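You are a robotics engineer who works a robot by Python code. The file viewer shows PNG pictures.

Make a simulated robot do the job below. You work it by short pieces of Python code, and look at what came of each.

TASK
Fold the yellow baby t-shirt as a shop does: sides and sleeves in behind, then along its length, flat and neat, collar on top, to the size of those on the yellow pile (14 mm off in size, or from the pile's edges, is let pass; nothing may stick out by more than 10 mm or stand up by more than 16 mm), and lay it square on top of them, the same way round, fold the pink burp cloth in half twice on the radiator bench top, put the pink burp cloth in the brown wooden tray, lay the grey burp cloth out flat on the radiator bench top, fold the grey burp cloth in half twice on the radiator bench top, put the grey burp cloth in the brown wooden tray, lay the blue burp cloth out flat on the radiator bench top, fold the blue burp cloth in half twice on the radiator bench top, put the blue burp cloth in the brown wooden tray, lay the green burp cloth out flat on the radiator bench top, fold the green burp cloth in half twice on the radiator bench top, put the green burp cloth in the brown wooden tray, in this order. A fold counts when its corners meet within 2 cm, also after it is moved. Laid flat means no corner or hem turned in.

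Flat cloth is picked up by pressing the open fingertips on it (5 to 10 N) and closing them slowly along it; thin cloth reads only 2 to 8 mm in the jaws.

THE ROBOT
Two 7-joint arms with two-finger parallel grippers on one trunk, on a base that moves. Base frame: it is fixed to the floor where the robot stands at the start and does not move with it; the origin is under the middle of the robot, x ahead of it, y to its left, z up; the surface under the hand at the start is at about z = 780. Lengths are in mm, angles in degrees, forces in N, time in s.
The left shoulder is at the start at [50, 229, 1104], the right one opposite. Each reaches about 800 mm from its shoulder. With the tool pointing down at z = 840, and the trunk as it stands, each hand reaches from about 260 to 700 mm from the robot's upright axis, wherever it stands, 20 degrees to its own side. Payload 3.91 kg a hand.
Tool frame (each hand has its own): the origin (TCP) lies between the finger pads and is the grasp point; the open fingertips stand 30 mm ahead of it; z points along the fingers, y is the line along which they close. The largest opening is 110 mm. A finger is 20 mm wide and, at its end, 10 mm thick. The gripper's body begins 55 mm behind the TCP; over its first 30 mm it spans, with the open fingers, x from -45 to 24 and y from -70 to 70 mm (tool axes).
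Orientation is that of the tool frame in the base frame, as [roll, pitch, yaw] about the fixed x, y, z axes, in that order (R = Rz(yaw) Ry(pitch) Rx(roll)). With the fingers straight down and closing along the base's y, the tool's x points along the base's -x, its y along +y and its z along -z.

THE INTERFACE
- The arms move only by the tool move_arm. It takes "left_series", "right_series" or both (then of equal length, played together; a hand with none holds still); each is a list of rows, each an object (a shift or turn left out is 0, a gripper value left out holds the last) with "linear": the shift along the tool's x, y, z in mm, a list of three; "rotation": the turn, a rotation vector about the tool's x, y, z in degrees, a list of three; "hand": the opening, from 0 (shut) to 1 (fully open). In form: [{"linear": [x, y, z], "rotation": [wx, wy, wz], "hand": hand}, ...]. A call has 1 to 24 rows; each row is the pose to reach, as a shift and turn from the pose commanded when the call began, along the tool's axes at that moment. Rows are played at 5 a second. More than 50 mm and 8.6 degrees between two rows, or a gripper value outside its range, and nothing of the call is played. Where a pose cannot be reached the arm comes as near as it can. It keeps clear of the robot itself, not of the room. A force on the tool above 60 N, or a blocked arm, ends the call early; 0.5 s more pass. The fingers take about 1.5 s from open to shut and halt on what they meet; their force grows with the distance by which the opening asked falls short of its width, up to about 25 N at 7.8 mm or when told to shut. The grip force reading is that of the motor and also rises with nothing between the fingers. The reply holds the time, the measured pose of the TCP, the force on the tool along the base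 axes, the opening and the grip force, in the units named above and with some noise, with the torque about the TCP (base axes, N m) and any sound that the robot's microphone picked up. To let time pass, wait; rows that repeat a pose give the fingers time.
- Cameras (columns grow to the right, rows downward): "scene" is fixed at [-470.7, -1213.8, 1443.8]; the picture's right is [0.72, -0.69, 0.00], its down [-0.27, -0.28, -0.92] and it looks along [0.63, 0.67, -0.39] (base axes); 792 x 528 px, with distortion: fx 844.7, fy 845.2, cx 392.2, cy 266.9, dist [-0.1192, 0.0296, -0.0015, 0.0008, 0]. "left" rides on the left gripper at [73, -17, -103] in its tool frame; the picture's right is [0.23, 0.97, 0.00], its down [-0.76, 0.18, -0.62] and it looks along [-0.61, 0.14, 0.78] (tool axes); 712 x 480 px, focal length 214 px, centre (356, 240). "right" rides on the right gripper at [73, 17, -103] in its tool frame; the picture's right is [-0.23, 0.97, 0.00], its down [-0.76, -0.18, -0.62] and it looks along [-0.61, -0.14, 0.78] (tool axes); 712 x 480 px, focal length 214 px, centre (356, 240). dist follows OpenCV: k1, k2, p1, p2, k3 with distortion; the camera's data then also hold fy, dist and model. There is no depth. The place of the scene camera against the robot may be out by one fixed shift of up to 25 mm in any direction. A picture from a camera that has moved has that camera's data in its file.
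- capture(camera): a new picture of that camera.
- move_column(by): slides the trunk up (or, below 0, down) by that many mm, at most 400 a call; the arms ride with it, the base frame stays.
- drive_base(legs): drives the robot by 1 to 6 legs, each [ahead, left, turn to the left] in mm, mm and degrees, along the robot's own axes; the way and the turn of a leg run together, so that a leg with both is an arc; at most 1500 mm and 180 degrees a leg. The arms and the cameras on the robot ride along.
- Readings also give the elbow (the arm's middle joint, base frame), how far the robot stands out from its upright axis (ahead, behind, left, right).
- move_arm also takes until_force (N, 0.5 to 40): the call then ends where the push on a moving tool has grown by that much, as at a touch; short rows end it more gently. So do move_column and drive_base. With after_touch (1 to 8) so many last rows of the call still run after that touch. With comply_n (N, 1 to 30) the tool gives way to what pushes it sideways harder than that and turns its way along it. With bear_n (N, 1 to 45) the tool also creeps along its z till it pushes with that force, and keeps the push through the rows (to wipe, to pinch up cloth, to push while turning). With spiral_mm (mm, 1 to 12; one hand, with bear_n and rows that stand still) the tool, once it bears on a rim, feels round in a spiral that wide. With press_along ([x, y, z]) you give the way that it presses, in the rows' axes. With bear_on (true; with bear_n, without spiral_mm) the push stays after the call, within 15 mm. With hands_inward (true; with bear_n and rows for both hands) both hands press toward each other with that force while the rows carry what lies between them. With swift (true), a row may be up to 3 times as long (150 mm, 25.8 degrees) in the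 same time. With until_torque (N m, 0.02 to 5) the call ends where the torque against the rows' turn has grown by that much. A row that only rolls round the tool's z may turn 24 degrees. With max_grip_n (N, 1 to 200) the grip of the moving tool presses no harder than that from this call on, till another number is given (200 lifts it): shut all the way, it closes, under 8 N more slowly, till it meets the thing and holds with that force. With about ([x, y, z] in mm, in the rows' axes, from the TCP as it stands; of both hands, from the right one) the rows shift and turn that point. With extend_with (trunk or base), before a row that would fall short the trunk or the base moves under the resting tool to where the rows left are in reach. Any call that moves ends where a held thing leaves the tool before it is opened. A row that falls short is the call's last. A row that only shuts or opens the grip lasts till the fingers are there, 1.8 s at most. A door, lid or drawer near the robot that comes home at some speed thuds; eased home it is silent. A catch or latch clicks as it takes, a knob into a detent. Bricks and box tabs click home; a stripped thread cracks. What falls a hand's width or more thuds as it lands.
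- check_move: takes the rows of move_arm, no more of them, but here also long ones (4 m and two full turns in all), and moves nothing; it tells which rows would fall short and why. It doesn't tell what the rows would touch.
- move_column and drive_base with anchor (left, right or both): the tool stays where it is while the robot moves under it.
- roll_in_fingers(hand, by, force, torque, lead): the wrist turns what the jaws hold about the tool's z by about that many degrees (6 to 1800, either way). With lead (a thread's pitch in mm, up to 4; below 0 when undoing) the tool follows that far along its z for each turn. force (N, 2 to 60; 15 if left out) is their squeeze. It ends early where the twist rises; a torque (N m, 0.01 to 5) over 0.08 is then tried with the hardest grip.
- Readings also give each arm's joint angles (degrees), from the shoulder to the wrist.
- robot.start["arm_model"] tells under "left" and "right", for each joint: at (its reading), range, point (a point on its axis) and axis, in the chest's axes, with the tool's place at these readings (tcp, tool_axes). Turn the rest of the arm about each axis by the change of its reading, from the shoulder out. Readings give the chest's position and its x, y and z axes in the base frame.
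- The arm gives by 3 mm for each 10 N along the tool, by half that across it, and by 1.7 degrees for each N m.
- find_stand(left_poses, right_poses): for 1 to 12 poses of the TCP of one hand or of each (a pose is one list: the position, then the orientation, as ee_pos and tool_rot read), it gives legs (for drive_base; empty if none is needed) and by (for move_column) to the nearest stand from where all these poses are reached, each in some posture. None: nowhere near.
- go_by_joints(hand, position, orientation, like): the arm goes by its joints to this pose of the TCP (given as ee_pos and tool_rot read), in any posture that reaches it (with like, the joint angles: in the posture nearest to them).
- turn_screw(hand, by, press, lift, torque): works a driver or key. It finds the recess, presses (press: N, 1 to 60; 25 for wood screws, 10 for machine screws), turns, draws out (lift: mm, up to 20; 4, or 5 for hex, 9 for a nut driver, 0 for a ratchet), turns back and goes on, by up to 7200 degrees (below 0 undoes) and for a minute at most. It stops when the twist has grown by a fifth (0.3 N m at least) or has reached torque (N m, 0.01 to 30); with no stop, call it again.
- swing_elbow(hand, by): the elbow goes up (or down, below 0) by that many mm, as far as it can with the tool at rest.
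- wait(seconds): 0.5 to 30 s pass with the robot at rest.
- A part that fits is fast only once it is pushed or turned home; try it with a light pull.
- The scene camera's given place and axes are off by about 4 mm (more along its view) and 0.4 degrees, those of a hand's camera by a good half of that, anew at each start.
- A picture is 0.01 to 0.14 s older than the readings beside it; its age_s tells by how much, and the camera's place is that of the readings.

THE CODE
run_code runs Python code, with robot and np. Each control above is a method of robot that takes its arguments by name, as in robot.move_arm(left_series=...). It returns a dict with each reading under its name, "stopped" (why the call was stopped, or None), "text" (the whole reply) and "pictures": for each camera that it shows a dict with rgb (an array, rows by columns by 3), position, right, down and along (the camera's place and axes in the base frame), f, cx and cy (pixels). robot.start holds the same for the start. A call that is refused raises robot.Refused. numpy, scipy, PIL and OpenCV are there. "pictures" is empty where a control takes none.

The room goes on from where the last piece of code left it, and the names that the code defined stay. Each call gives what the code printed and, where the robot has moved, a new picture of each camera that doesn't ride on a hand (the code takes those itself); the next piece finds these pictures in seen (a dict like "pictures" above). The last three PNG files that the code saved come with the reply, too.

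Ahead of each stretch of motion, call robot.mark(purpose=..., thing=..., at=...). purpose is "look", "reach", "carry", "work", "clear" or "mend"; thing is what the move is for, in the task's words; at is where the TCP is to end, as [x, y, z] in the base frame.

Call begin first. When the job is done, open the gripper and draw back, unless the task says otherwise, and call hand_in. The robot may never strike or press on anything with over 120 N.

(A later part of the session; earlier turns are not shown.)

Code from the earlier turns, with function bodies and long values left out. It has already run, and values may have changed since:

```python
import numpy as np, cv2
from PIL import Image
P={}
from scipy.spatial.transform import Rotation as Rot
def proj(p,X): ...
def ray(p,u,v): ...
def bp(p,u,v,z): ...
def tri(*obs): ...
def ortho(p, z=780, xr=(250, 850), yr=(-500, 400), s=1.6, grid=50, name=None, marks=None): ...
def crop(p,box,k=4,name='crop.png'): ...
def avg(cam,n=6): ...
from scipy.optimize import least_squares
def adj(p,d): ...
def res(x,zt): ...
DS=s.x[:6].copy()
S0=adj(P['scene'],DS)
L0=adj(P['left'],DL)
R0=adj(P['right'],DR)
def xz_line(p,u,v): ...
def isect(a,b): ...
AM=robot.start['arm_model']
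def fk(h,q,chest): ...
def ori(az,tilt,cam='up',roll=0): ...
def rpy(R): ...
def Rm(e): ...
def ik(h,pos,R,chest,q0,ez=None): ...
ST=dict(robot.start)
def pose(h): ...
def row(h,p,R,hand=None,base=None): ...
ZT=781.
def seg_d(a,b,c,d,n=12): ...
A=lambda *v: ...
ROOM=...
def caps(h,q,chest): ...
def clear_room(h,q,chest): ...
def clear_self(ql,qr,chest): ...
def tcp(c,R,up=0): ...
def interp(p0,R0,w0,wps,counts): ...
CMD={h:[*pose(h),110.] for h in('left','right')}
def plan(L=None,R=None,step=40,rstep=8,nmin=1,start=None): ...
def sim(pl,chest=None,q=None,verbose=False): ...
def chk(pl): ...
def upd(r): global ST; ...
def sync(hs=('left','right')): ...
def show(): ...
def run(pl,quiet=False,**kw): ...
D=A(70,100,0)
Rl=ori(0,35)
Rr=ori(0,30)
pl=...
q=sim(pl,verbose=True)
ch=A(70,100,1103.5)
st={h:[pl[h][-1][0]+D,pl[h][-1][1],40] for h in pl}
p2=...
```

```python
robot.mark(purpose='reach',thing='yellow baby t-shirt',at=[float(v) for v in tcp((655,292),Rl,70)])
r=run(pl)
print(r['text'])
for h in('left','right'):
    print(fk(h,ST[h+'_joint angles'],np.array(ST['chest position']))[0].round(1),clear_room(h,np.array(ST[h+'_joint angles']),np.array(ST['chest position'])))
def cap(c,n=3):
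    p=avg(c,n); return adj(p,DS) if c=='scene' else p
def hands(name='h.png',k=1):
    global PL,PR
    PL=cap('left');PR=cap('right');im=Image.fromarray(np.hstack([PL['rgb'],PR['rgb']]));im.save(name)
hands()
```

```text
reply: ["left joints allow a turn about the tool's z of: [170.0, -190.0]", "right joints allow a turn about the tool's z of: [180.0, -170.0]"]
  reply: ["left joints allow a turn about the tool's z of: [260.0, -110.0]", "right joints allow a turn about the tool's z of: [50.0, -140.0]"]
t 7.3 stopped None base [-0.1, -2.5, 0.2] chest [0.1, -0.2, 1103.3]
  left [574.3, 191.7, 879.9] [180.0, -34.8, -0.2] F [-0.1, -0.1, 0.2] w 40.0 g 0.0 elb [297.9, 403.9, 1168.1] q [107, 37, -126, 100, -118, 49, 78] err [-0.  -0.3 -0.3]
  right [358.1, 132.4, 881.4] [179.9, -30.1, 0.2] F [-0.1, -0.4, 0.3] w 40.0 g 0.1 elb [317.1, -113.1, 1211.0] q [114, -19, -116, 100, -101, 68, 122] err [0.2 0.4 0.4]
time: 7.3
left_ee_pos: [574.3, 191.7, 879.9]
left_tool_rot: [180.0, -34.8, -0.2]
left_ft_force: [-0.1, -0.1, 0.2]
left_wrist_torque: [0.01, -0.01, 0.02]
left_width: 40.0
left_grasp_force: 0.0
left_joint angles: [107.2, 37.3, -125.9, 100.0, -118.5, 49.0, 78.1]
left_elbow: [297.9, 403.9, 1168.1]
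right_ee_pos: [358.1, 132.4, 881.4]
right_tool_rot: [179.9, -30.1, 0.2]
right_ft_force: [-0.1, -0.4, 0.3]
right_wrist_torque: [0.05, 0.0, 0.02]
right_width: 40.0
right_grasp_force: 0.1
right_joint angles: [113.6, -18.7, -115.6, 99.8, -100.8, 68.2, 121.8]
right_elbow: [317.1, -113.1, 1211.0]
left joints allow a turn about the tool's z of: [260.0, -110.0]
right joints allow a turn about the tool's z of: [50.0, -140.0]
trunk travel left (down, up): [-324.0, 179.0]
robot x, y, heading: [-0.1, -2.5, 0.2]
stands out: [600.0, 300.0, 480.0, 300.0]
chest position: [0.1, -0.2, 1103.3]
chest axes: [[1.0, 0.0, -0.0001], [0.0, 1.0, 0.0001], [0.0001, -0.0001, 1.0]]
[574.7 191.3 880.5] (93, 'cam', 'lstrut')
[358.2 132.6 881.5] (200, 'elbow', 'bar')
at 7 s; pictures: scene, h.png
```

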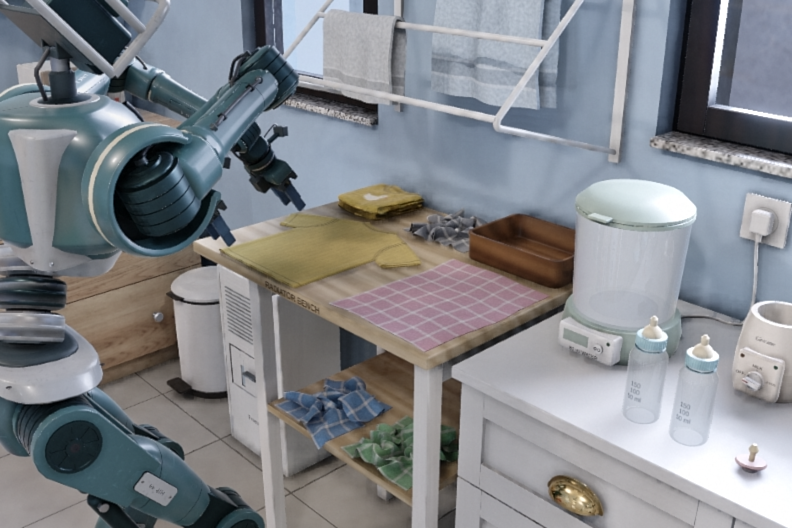

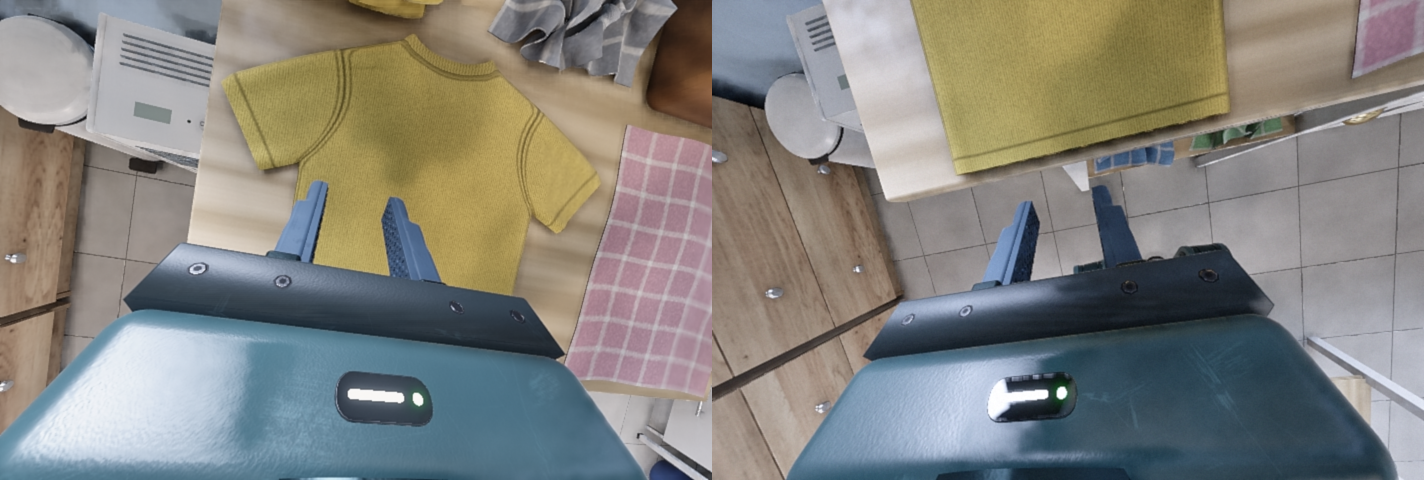

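```python
PL1,PR1=PL,PR
def drive(legs,**kw):
    r=robot.drive_base(legs=legs,**kw);upd(r);sync();show();return r
def elbow(h,by):
    r=robot.swing_elbow(hand=h,by=by);upd(r);show();return r
def column(by,**kw):
    r=robot.move_column(by=by,**kw);upd(r);sync();show();return r
def clr():
    ch=np.array(ST['chest position']);print([clear_room(h,np.array(ST[h+'_joint angles']),ch) for h in('left','right')],clear_self(ST['left_joint angles'],ST['right_joint angles'],ch))
elbow('left',-110)
drive([[70,100,0]]);clr()
hands()
a=ortho(PL1,z=785,xr=(560,820),yr=(-130,350),s=3,grid=25,name='a.png')
a=ortho(PL,z=785,xr=(570,850),yr=(100,350),s=3,grid=25)
b=ortho(PR,z=785,xr=(380,660),yr=(100,350),s=3,grid=25)
Image.fromarray(np.hstack([a,b])).save('b.png')
```

```text
t 8.9 stopped None base [-0.1, -2.5, 0.2] chest [0.0, -0.1, 1103.5]
  left [574.3, 192.1, 880.3] [-179.8, -34.9, -0.2] F [-0.7, -0.1, 0.0] w 40.0 g 0.0 elb [282.1, 429.0, 1055.0] q [78, 44, -86, 100, -130, 69, 63] err [-0.   0.1  0.1]
  right [358.1, 132.5, 881.5] [179.9, -30.1, 0.2] F [-0.3, -0.7, 0.4] w 40.0 g 0.0 elb [317.1, -113.1, 1211.0] q [114, -19, -116, 100, -101, 68, 122] err [0.2 0.5 0.5]
t 10.7 stopped None base [69.9, 100.4, 0.2] chest [70.0, 99.5, 1103.8]
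  left [644.0, 292.7, 879.8] [-179.8, -34.9, 0.0] F [-0.3, -0.3, 0.1] w 40.0 g 0.1 elb [351.0, 528.9, 1055.2] q [78, 44, -86, 100, -130, 69, 63] err [0. 0. 0.]
  right [428.0, 232.5, 881.1] [179.9, -30.0, 0.3] F [-0.1, -0.5, 0.3] w 40.0 g 0.2 elb [387.0, -13.2, 1210.9] q [114, -19, -116, 100, -101, 68, 122] err [0. 0. 0.]
[(55, 'wrist', 'lstrut'), (134, 'elbow', 'bar')] (50, 'wrist', 'cam')
at 11 s; pictures: scene, h.png, a.png, b.png
```

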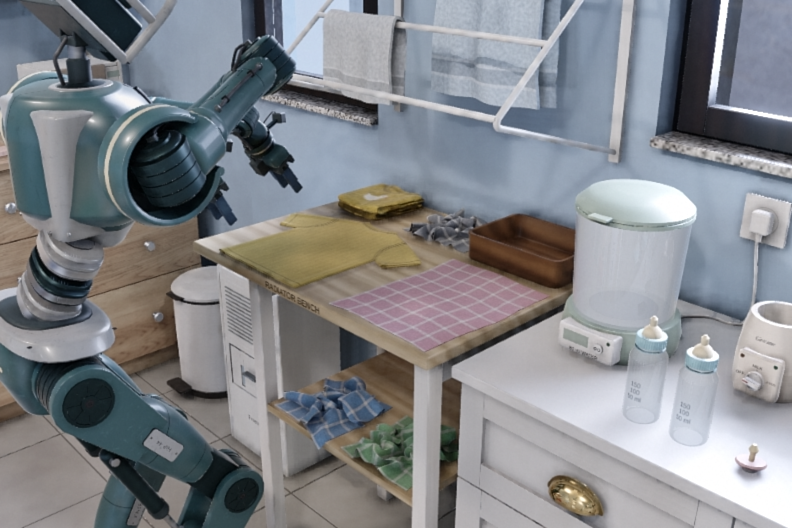

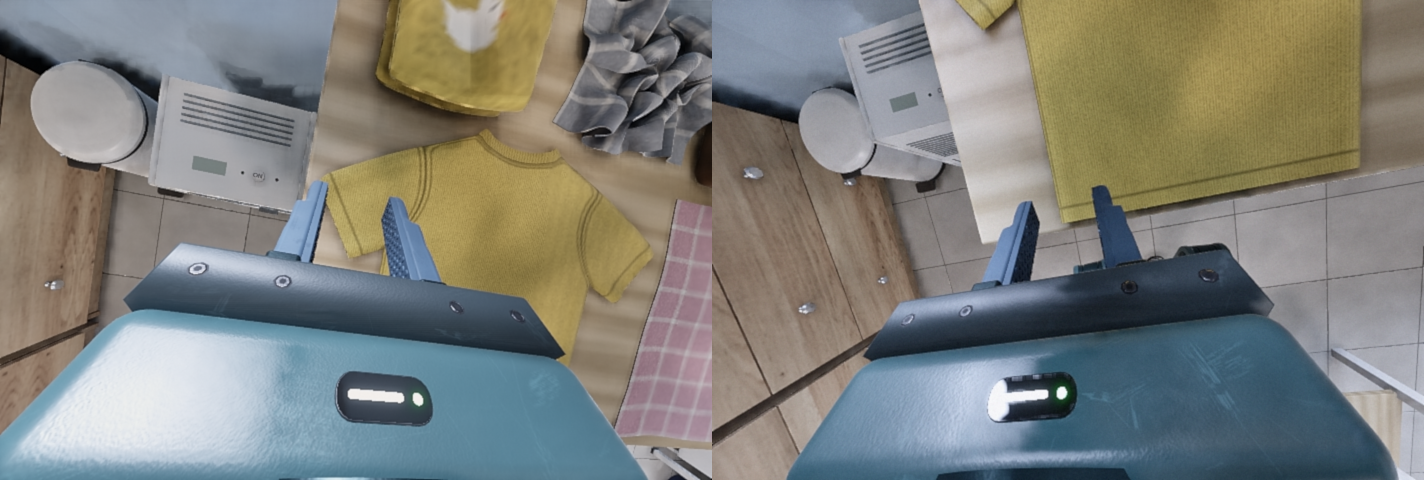

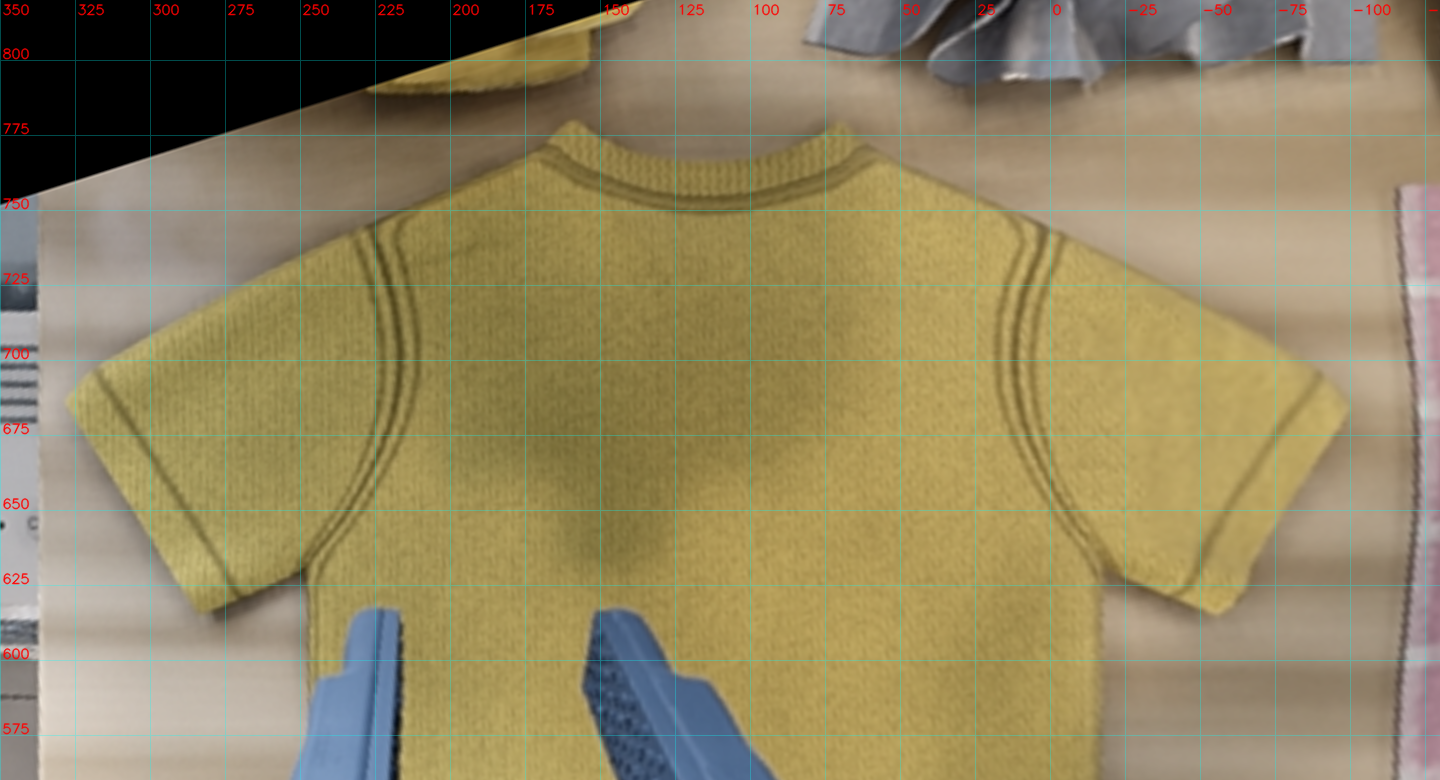

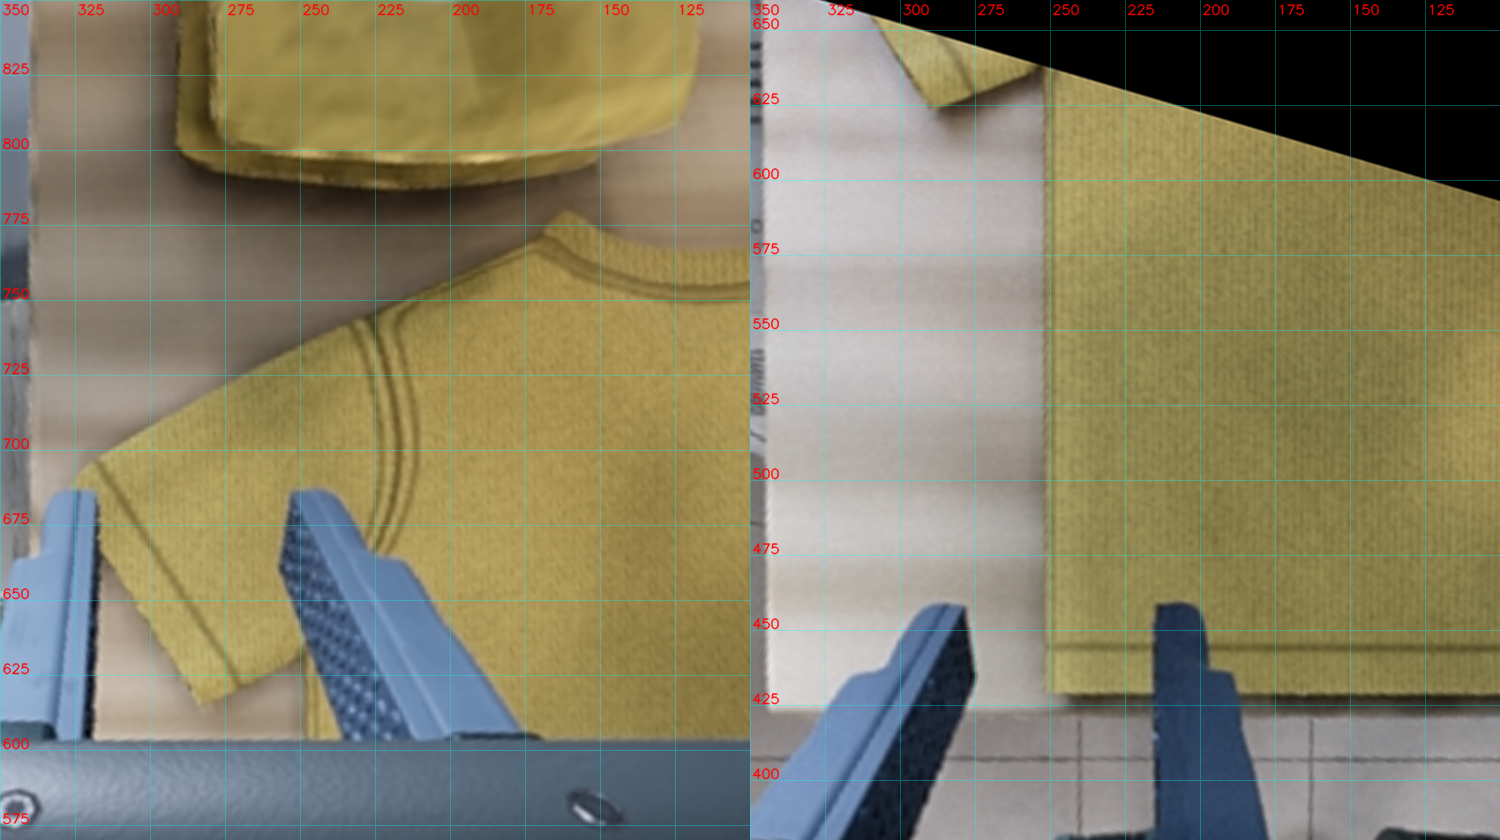

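```python
PL2,PR2=PL,PR
a=ortho(PL,z=808,xr=(740,960),yr=(100,340),s=3,grid=25)
b=ortho(R0,z=812,xr=(740,960),yr=(100,340),s=3,grid=25)
Image.fromarray(np.hstack([a,b])).save('b.png')
crop(PL,(350,0,712,200),4,'a.png')
print(PL['position'],PR['position'])
```

```text
[ 645.4  309.5 1006.2] [ 440.   216.3 1007.1]
at 11 s; pictures: b.png, a.png
```

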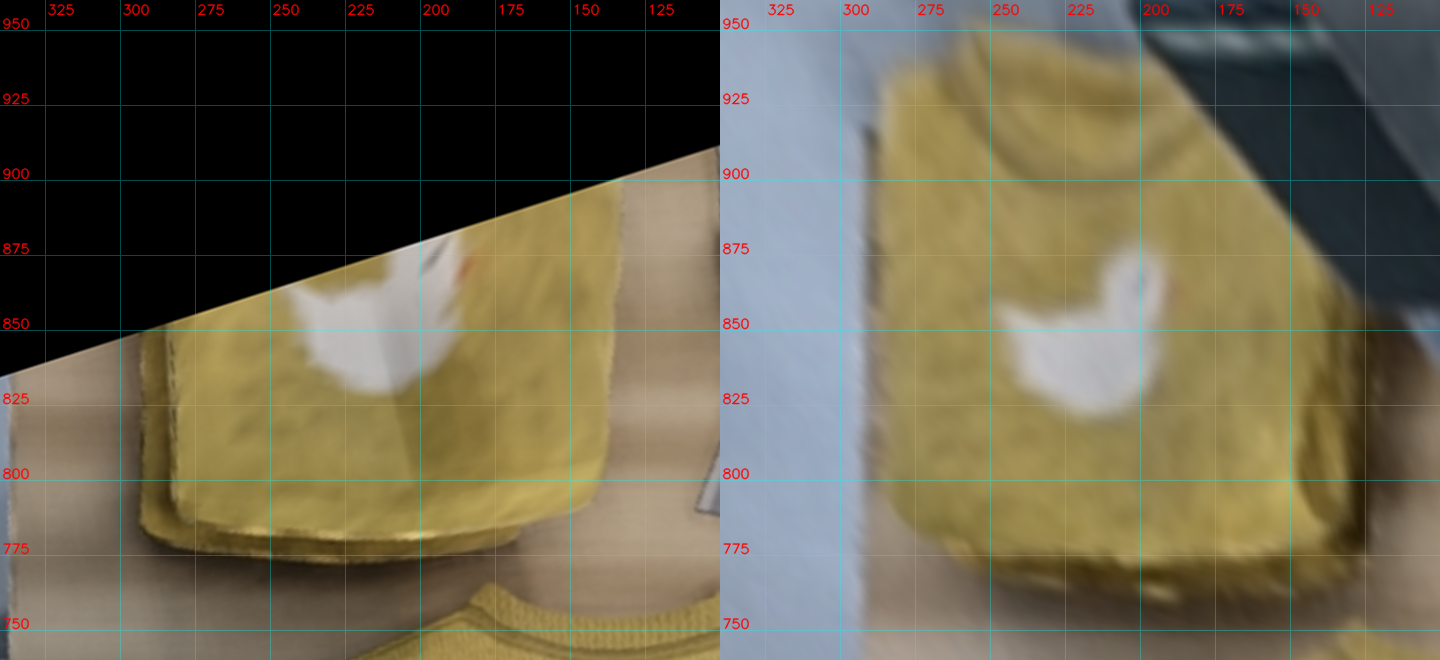

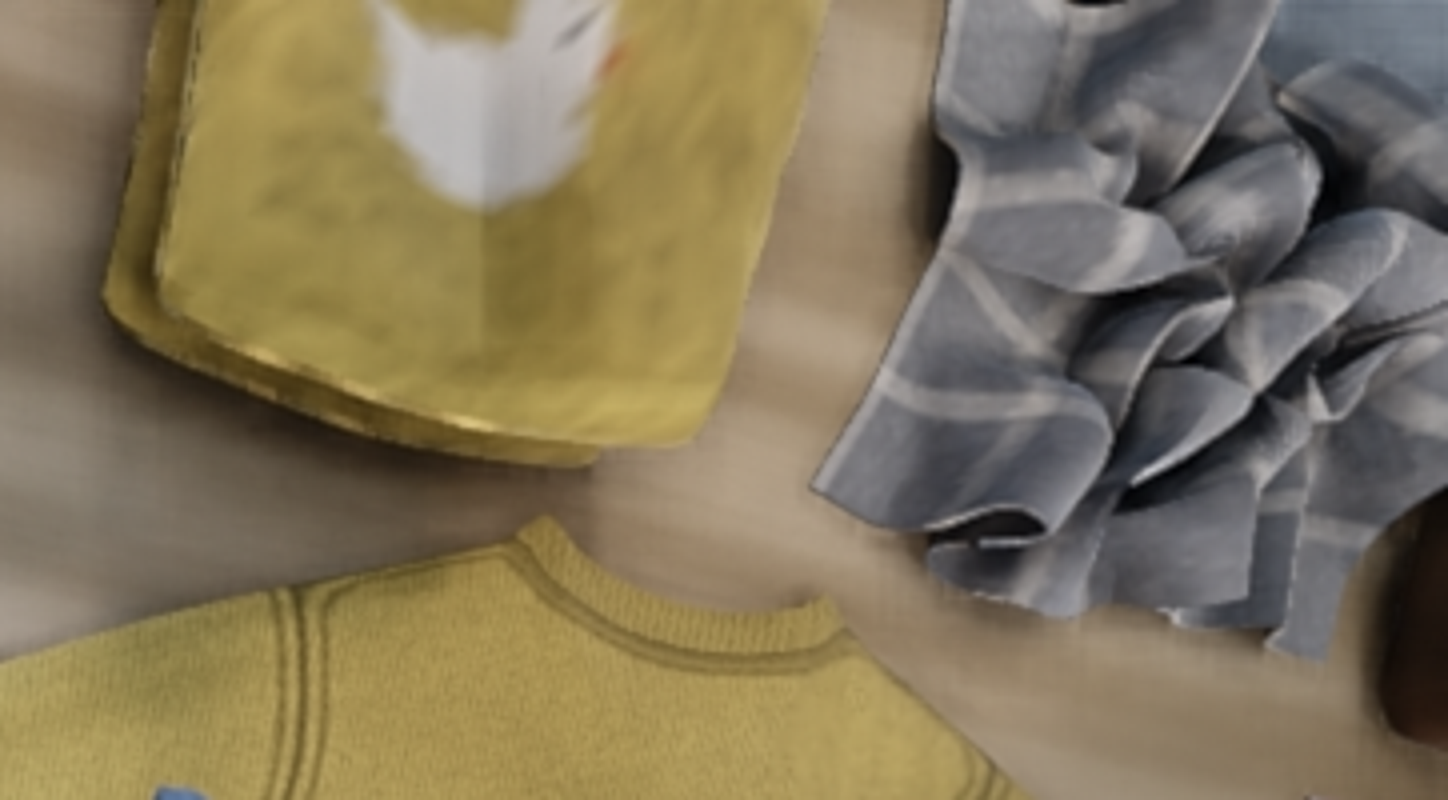

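```python
def mark(purpose,thing,at): robot.mark(purpose=purpose,thing=thing,at=[float(round(v,1)) for v in at])
def down_in_tool(hs): 
    v=np.mean([CMD[h][1].T@A(0,0,-1) for h in hs],0);return [float(a) for a in v/np.linalg.norm(v)]
def hold(hs,n): return {h:[tuple(CMD[h])]*n for h in hs}
SH='yellow baby t-shirt'
mark('reach',SH,tcp((657,292),Rl))
pl=plan(L=[(tcp((657,292),Rl,10),Rl,30)],R=[(tcp((439,237),Rr,10),Rr,26)],step=25)
run(pl,quiet=True)
r=run(hold(('left','right'),3),bear_n=7,press_along=down_in_tool(('left','right')))
for h,R in(('left',Rl),('right',Rr)): print(h,'contact z',pose(h)[0][2]-tcp((0,0),R)[2]+ZT)
def hz(name='h.png',box=(226,100,486,290),k=3):
    global PL,PR
    PL=cap('left');PR=cap('right')
    ims=[np.array(Image.fromarray(p['rgb']).crop(box).resize(((box[2]-box[0])*k,(box[3]-box[1])*k),Image.BICUBIC)) for p in(PL,PR)]
    Image.fromarray(np.hstack(ims)).save(name)
hz()
```

```text
reply: ["left joints allow a turn about the tool's z of: [270.0, -140.0]", "right joints allow a turn about the tool's z of: [80.0, -290.0]"]
  reply: ["left joints allow a turn about the tool's z of: [270.0, -140.0]", "right joints allow a turn about the tool's z of: [80.0, -290.0]"]
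t 12.9 stopped None base [70.1, 100.7, 0.2] chest [70.1, 99.6, 1104.4]
  left [646.2, 292.1, 812.0] [-179.7, -34.9, -0.1] F [-0.5, 0.0, 0.6] w 30.0 g 0.1 elb [351.0, 520.1, 1025.9] q [71, 42, -89, 95, -137, 62, 65] err [0. 0. 0.]
  right [430.1, 237.6, 815.4] [179.7, -30.1, 0.3] F [-0.1, -0.6, 3.0] w 26.0 g 0.0 elb [408.0, -12.9, 1128.9] q [97, -19, -118, 95, -114, 74, 122] err [0. 0. 0.]
left contact z 782.8368271805218
right contact z 785.4192378864668
at 13 s; pictures: scene, h.png
```

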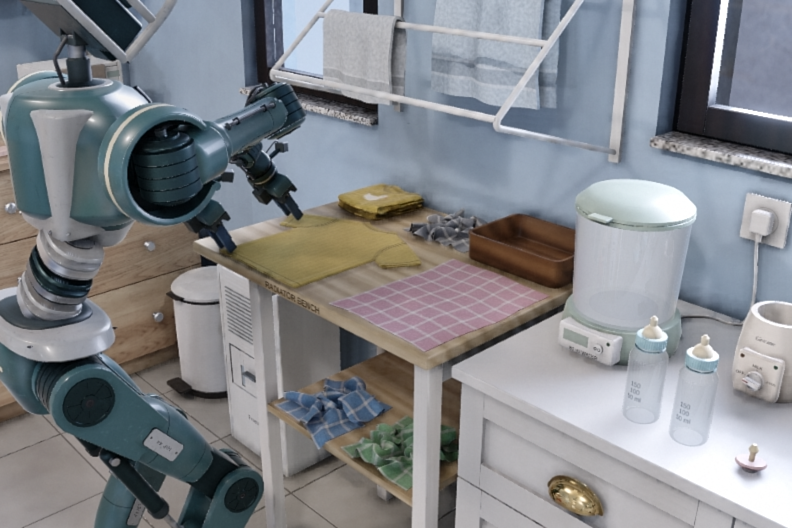

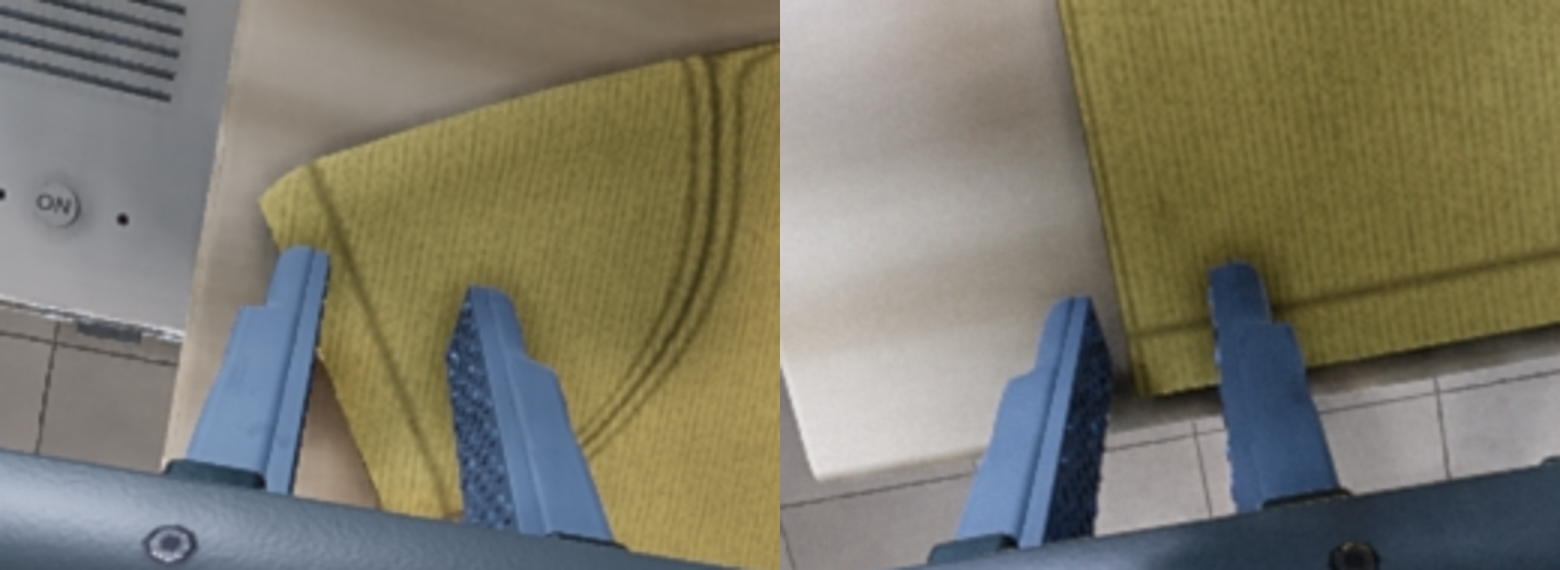

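```python
def pinch(sh,F=7,n=6,pre=3,post=2,quiet=False):
    """sh: {hand: world shift of the TCP while closing}"""
    pl={}
    for h,d in sh.items():
        p,R,w=CMD[h];d=np.asarray(d,float)
        pl[h]=[(p.copy(),R,w)]*pre+[(p+d*i/n,R,w+(3-w)*i/n) for i in range(1,n+1)]+[(p+d,R,0)]*post
    r=run(pl,bear_n=F,press_along=down_in_tool(list(sh)),quiet=quiet)
    for h in sh: print(h,'contact z',round(pose(h)[0][2]-tcp((0,0),CMD[h][1])[2]+ZT,1))
    return r
mark('work',SH,CMD['left'][0]+[0,-13,0])
r=pinch({'left':(0,-13,0),'right':(0,-11,0)})
hz()
for h,p in(('left',PL),('right',PR)):
    o,R=pose(h);w=ST[h+'_width']
    print(h,[((proj(p,o+R@A(10,s*w/2,30))-[226,100])*3).round() for s in(-1,1)])
```

```text
reply: ["left joints allow a turn about the tool's z of: [270.0, -140.0]", "right joints allow a turn about the tool's z of: [80.0, -300.0]"]
t 15.2 stopped None base [70.1, 100.7, 0.2] chest [69.3, 99.7, 1104.4]
  left [647.8, 279.9, 806.6] [179.9, -35.4, 0.2] F [-0.8, 1.4, 7.6] w 3.0 g 25.3 elb [355.9, 511.9, 1020.1] q [70, 40, -89, 94, -139, 62, 67] err [0. 0. 0.]
  right [430.1, 227.2, 815.1] [180.0, -30.3, 0.0] F [0.2, 1.0, 7.1] w 2.5 g 19.5 elb [411.0, -21.0, 1129.9] q [97, -17, -118, 97, -116, 74, 123] err [0. 0. 0.]
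left contact z 777.5
right contact z 785.2
left [array([395., 281.]), array([407., 283.])]
right [array([379., 282.]), array([389., 280.])]
at 15 s; pictures: scene, h.png
```

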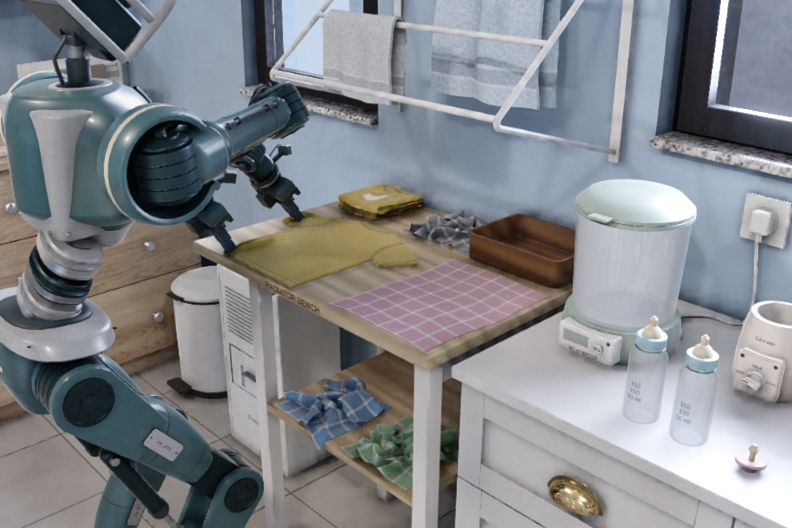

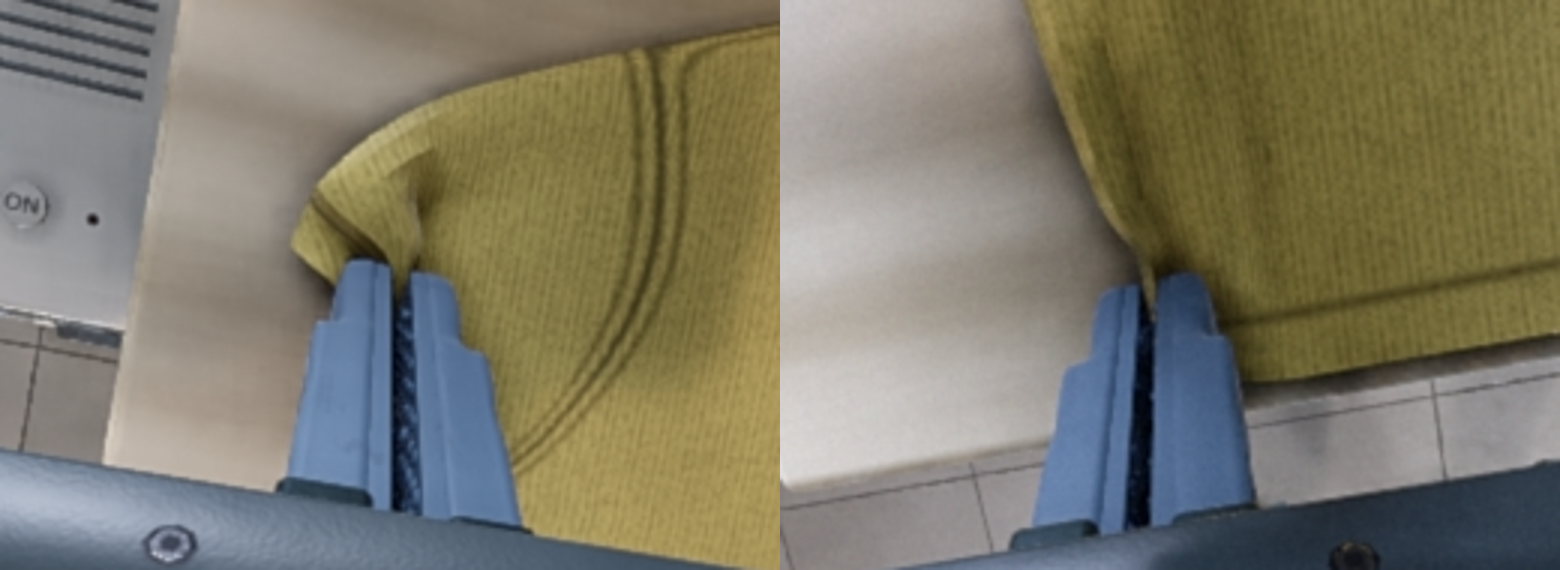

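```python
def tip(h): return CMD[h][0]+30*CMD[h][1][:,2]
def arc(h,end,H,n,rot=None,pw=1.0):
    """fingertip from present place to end (tip xyz) on an arch of height H; rot: world rotation vector (deg) spread over it"""
    t0=tip(h);R0=CMD[h][1];out=[];end=np.asarray(end,float)
    for i in range(1,n+1):
        a=np.pi*i/n;s=(1-np.cos(a))/2;s=pw*s+(1-pw)*i/n
        t=t0+(end-t0)*s+A(0,0,H*np.sin(a))
        R=R0 if rot is None else Rot.from_rotvec(np.radians(rot)*i/n).as_matrix()@R0
        out.append((t-30*R[:,2],R,CMD[h][2]))
    return out
print(tip('left'),tip('right'))
tl,tr=tip('left'),tip('right')
for phi in(0,20):
    pl={'left':arc('left',[tl[0],101,tl[2]+20],55,14,A(phi,0,0),.7),'right':arc('right',[tr[0],153,tr[2]+17],24,14,A(phi,0,0),.7)}
    sim(pl);chk(pl)
print(pl['left'][-1][1][:,2])
```

```text
[665.1784856  279.90830243 782.14620337] [445.23582871 227.2        789.19813348]
sim 14 rows {'left': (63, 'wrist', 'bar', 7), 'lefterr': 0, 'right': (87, 'elbow', 'bar', 13), 'righterr': 0, 'self': (7, 'fore', 'cam', 13)}
check: every row is in reach
sim 14 rows {'left': (66, 'wrist', 'bar', 6), 'lefterr': 0, 'right': (81, 'elbow', 'bar', 10), 'righterr': 0, 'self': (9, 'fore', 'cam', 13)}
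check: every row is in reach
[ 0.57928285  0.27904976 -0.76587375]
at 15 s; pictures: scene
```

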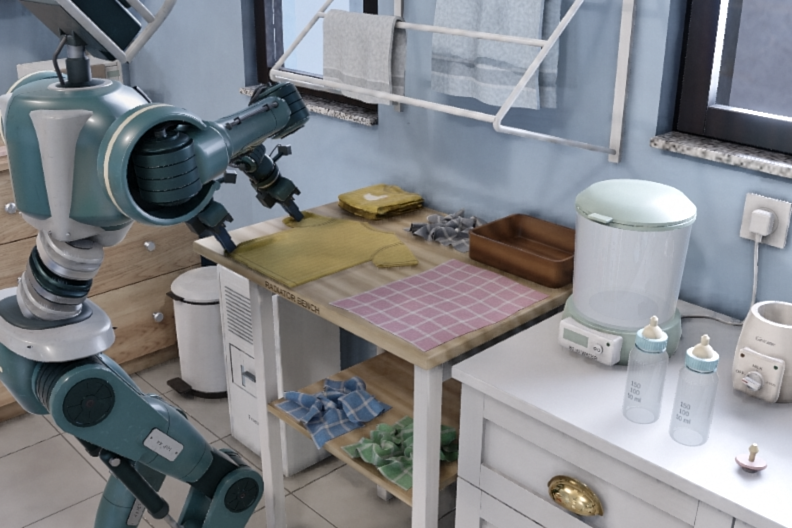

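```python
pl={'left':arc('left',[tl[0],101,tl[2]+20],55,14,A(12,0,0),.7),'right':arc('right',[tr[0],153,tr[2]+18],24,14,A(35,0,0),.7)}
sim(pl);chk(pl)
mark('work',SH,pl['left'][-1][0])
run(pl);clr()
hands()
S=cap('scene');crop(S,(190,170,450,310),5,'a.png')
```

```text
sim 14 rows {'left': (64, 'wrist', 'bar', 6), 'lefterr': 0, 'right': (80, 'elbow', 'bar', 7), 'righterr': 0, 'self': (36, 'wrist', 'cam', 13)}
check: every row is in reach
  reply: ["left joints allow a turn about the tool's z of: [260.0, -110.0]", "right joints allow a turn about the tool's z of: [80.0, -340.0]"]
t 18.5 stopped None base [70.1, 100.7, 0.2] chest [69.8, 100.1, 1103.1]
  left [646.6, 94.9, 820.8] [-165.4, -34.1, -8.5] F [-0.8, -0.1, 0.2] w 3.0 g 25.3 elb [419.2, 335.0, 1019.0] q [74, 5, -92, 74, -141, 82, 72] err [-1.2 -1.  -5.3]
  right [430.0, 137.8, 825.8] [-141.0, -24.3, -18.3] F [-0.6, -0.8, -0.1] w 2.5 g 19.5 elb [414.9, -223.8, 1074.0] q [86, 21, -118, 127, -160, 58, 143] err [-0.1 -0.3 -2.6]
[(113, 'wrist', 'bar'), (106, 'elbow', 'bar')] (35, 'fore', 'cam')
at 19 s; pictures: scene, h.png, a.png
```

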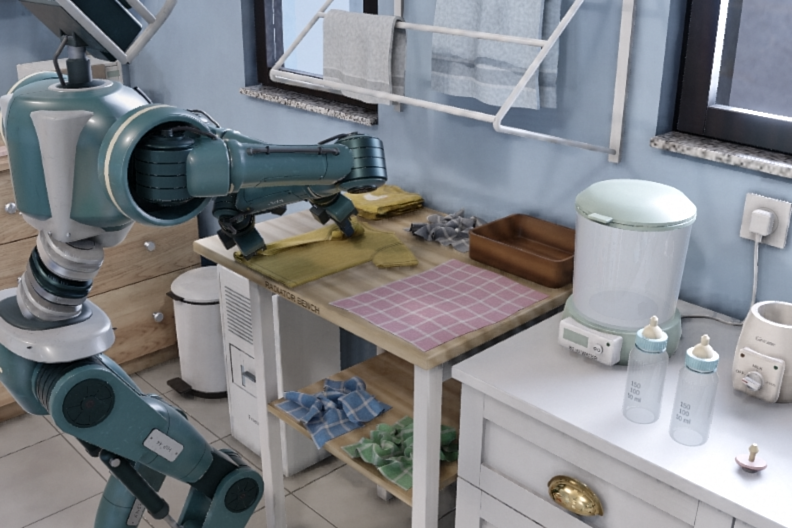

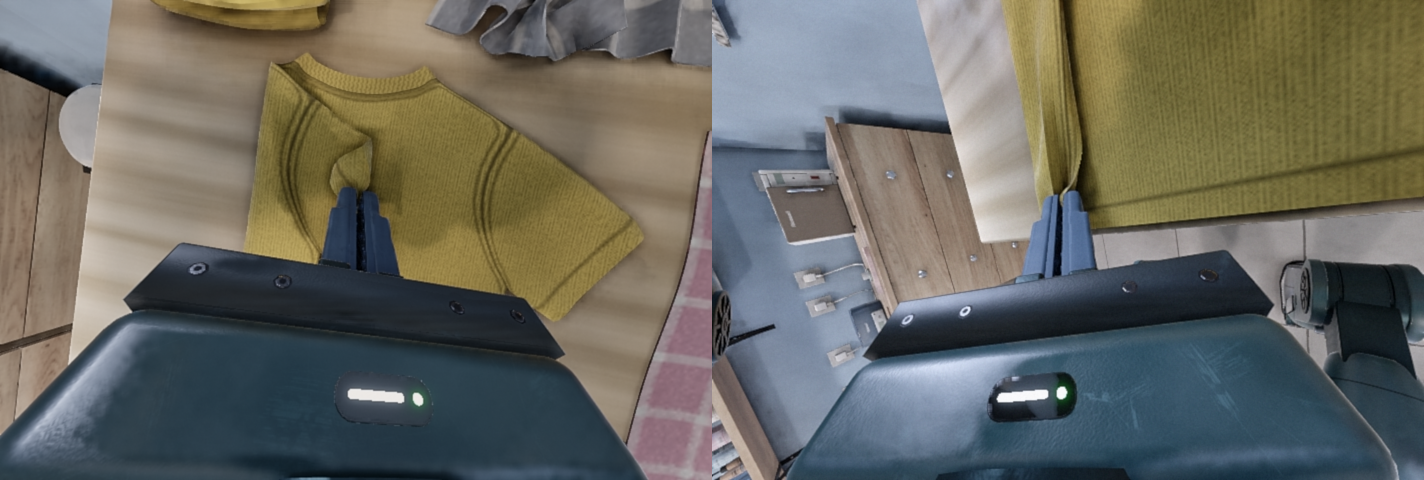

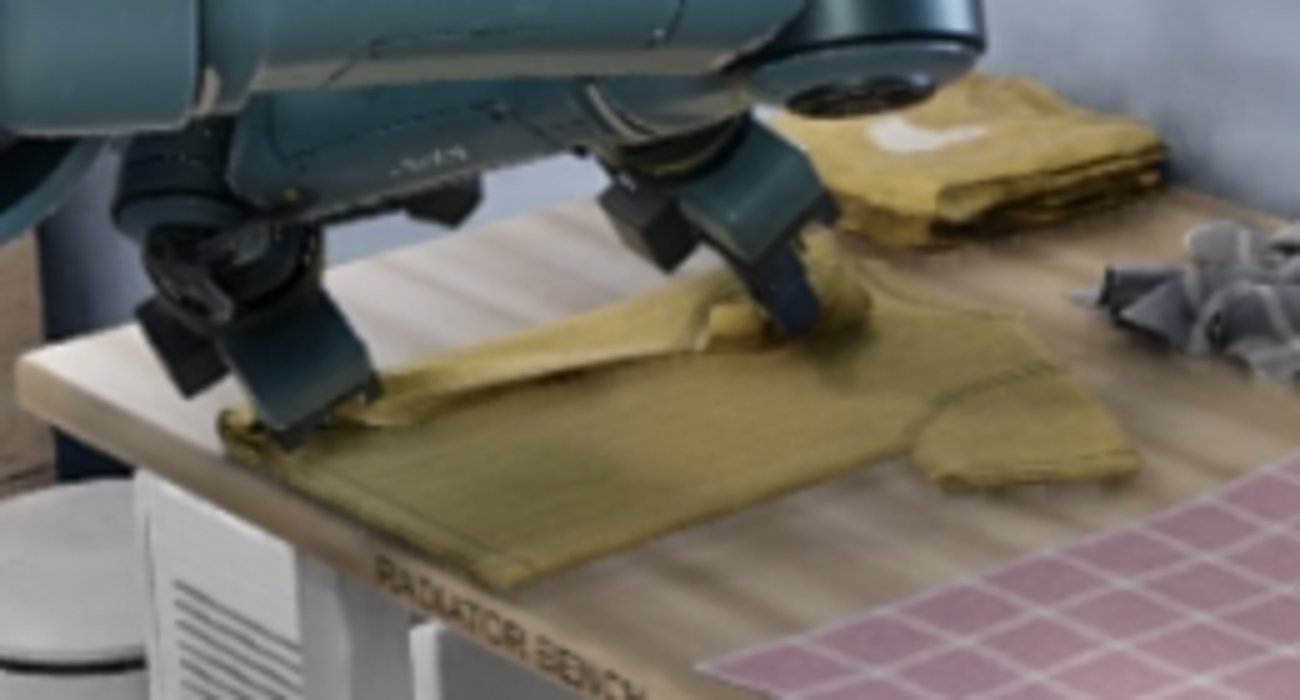

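```python
sync()
a=ortho(PL,z=786,xr=(580,820),yr=(-20,260),s=2.7,grid=25)
b=ortho(PR,z=792,xr=(400,640),yr=(-20,260),s=2.7,grid=25)
Image.fromarray(np.hstack([a,b])).save('b.png')
hz('a.png',box=(226,40,486,290))
print(tip('left'),tip('right'))
```

```text
[663.81503307  99.97326225 796.76035261] [445.03703515 152.71227744 804.55119873]
at 19 s; pictures: b.png, a.png
```

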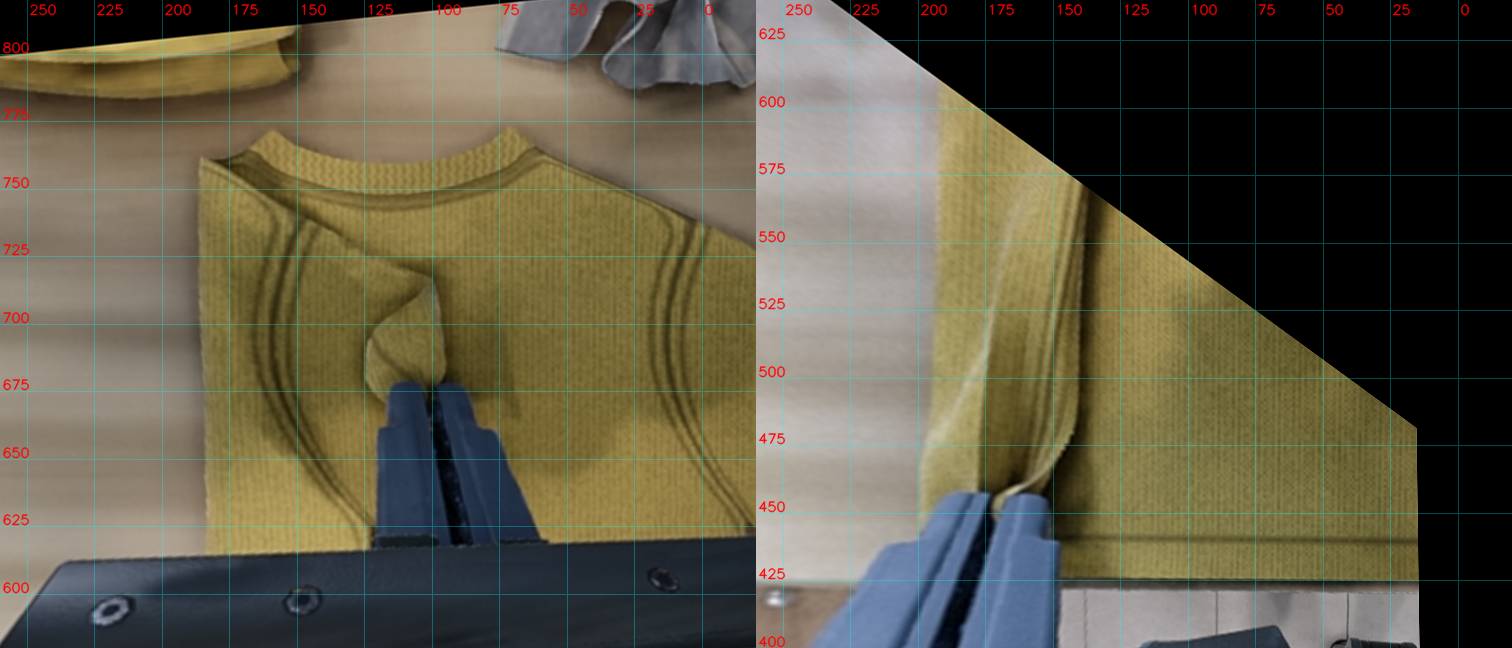

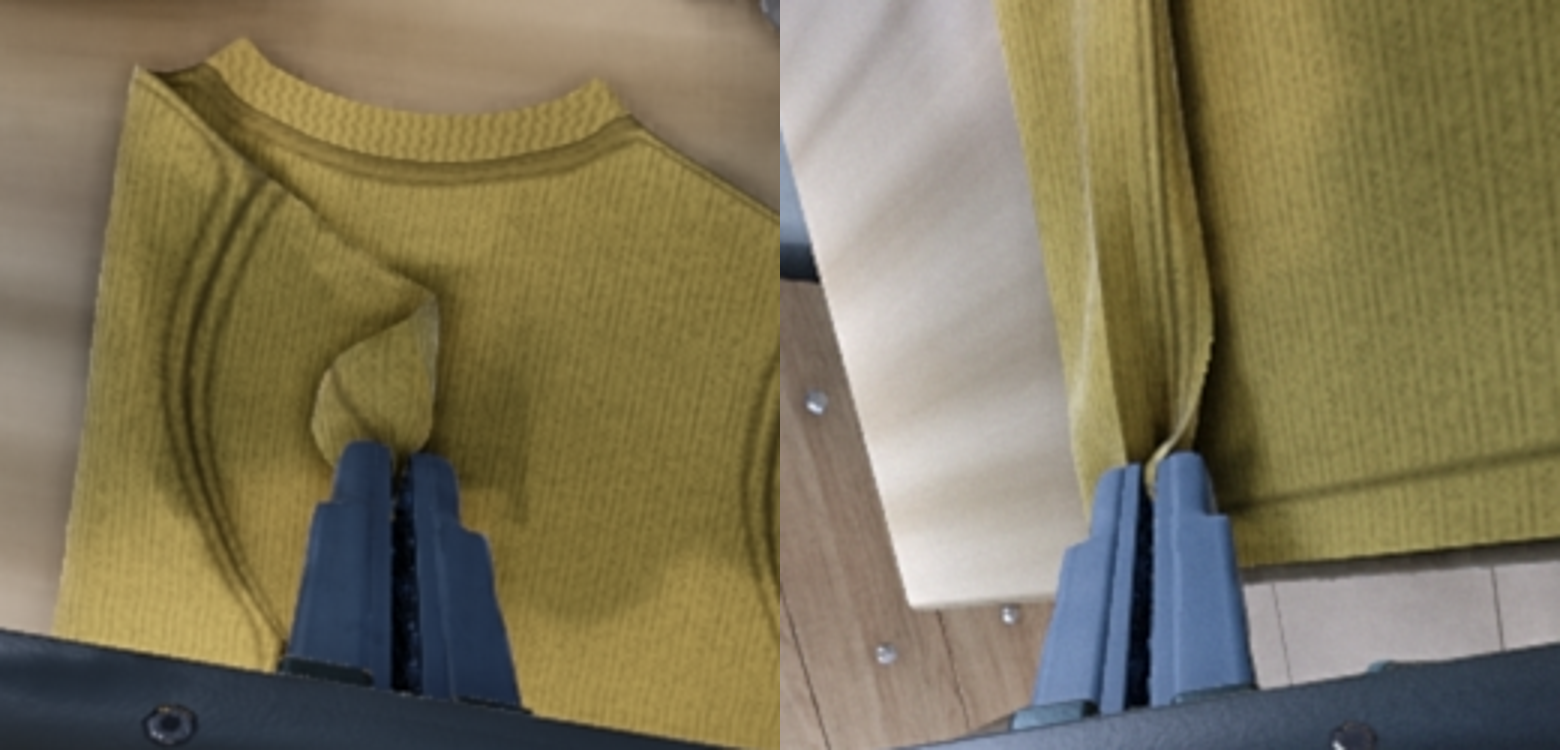

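```python
def rel(h,d,w=None,R=None): return (CMD[h][0]+np.asarray(d,float),CMD[h][1] if R is None else R,w)
mark('clear',SH,CMD['left'][0]+[0,-22,0])
pl=plan(L=[rel('left',(0,-22,0),34)],R=[rel('right',(0,-16,6),26)],nmin=4)
run(pl)
hz('a.png',box=(226,40,486,290))
S=cap('scene');crop(S,(190,170,450,310),5,'b.png')
```

```text
reply: ["left joints allow a turn about the tool's z of: [260.0, -110.0]", "right joints allow a turn about the tool's z of: [90.0, -330.0]"]
t 19.8 stopped None base [70.1, 100.7, 0.2] chest [69.9, 99.5, 1104.7]
  left [646.7, 72.3, 821.4] [-165.4, -34.0, -8.4] F [-0.3, -0.3, 0.0] w 34.0 g 0.1 elb [417.9, 311.9, 1020.0] q [74, 0, -92, 69, -141, 82, 71] err [ 0.1 -0.6  0.6]
  right [429.9, 120.9, 831.6] [-141.0, -24.2, -18.4] F [-0.8, -0.6, -0.1] w 25.5 g 0.1 elb [406.9, -244.1, 1074.0] q [86, 25, -117, 129, -161, 58, 141] err [-0.1 -0.9 -0.2]
at 20 s; pictures: scene, a.png, b.png
```

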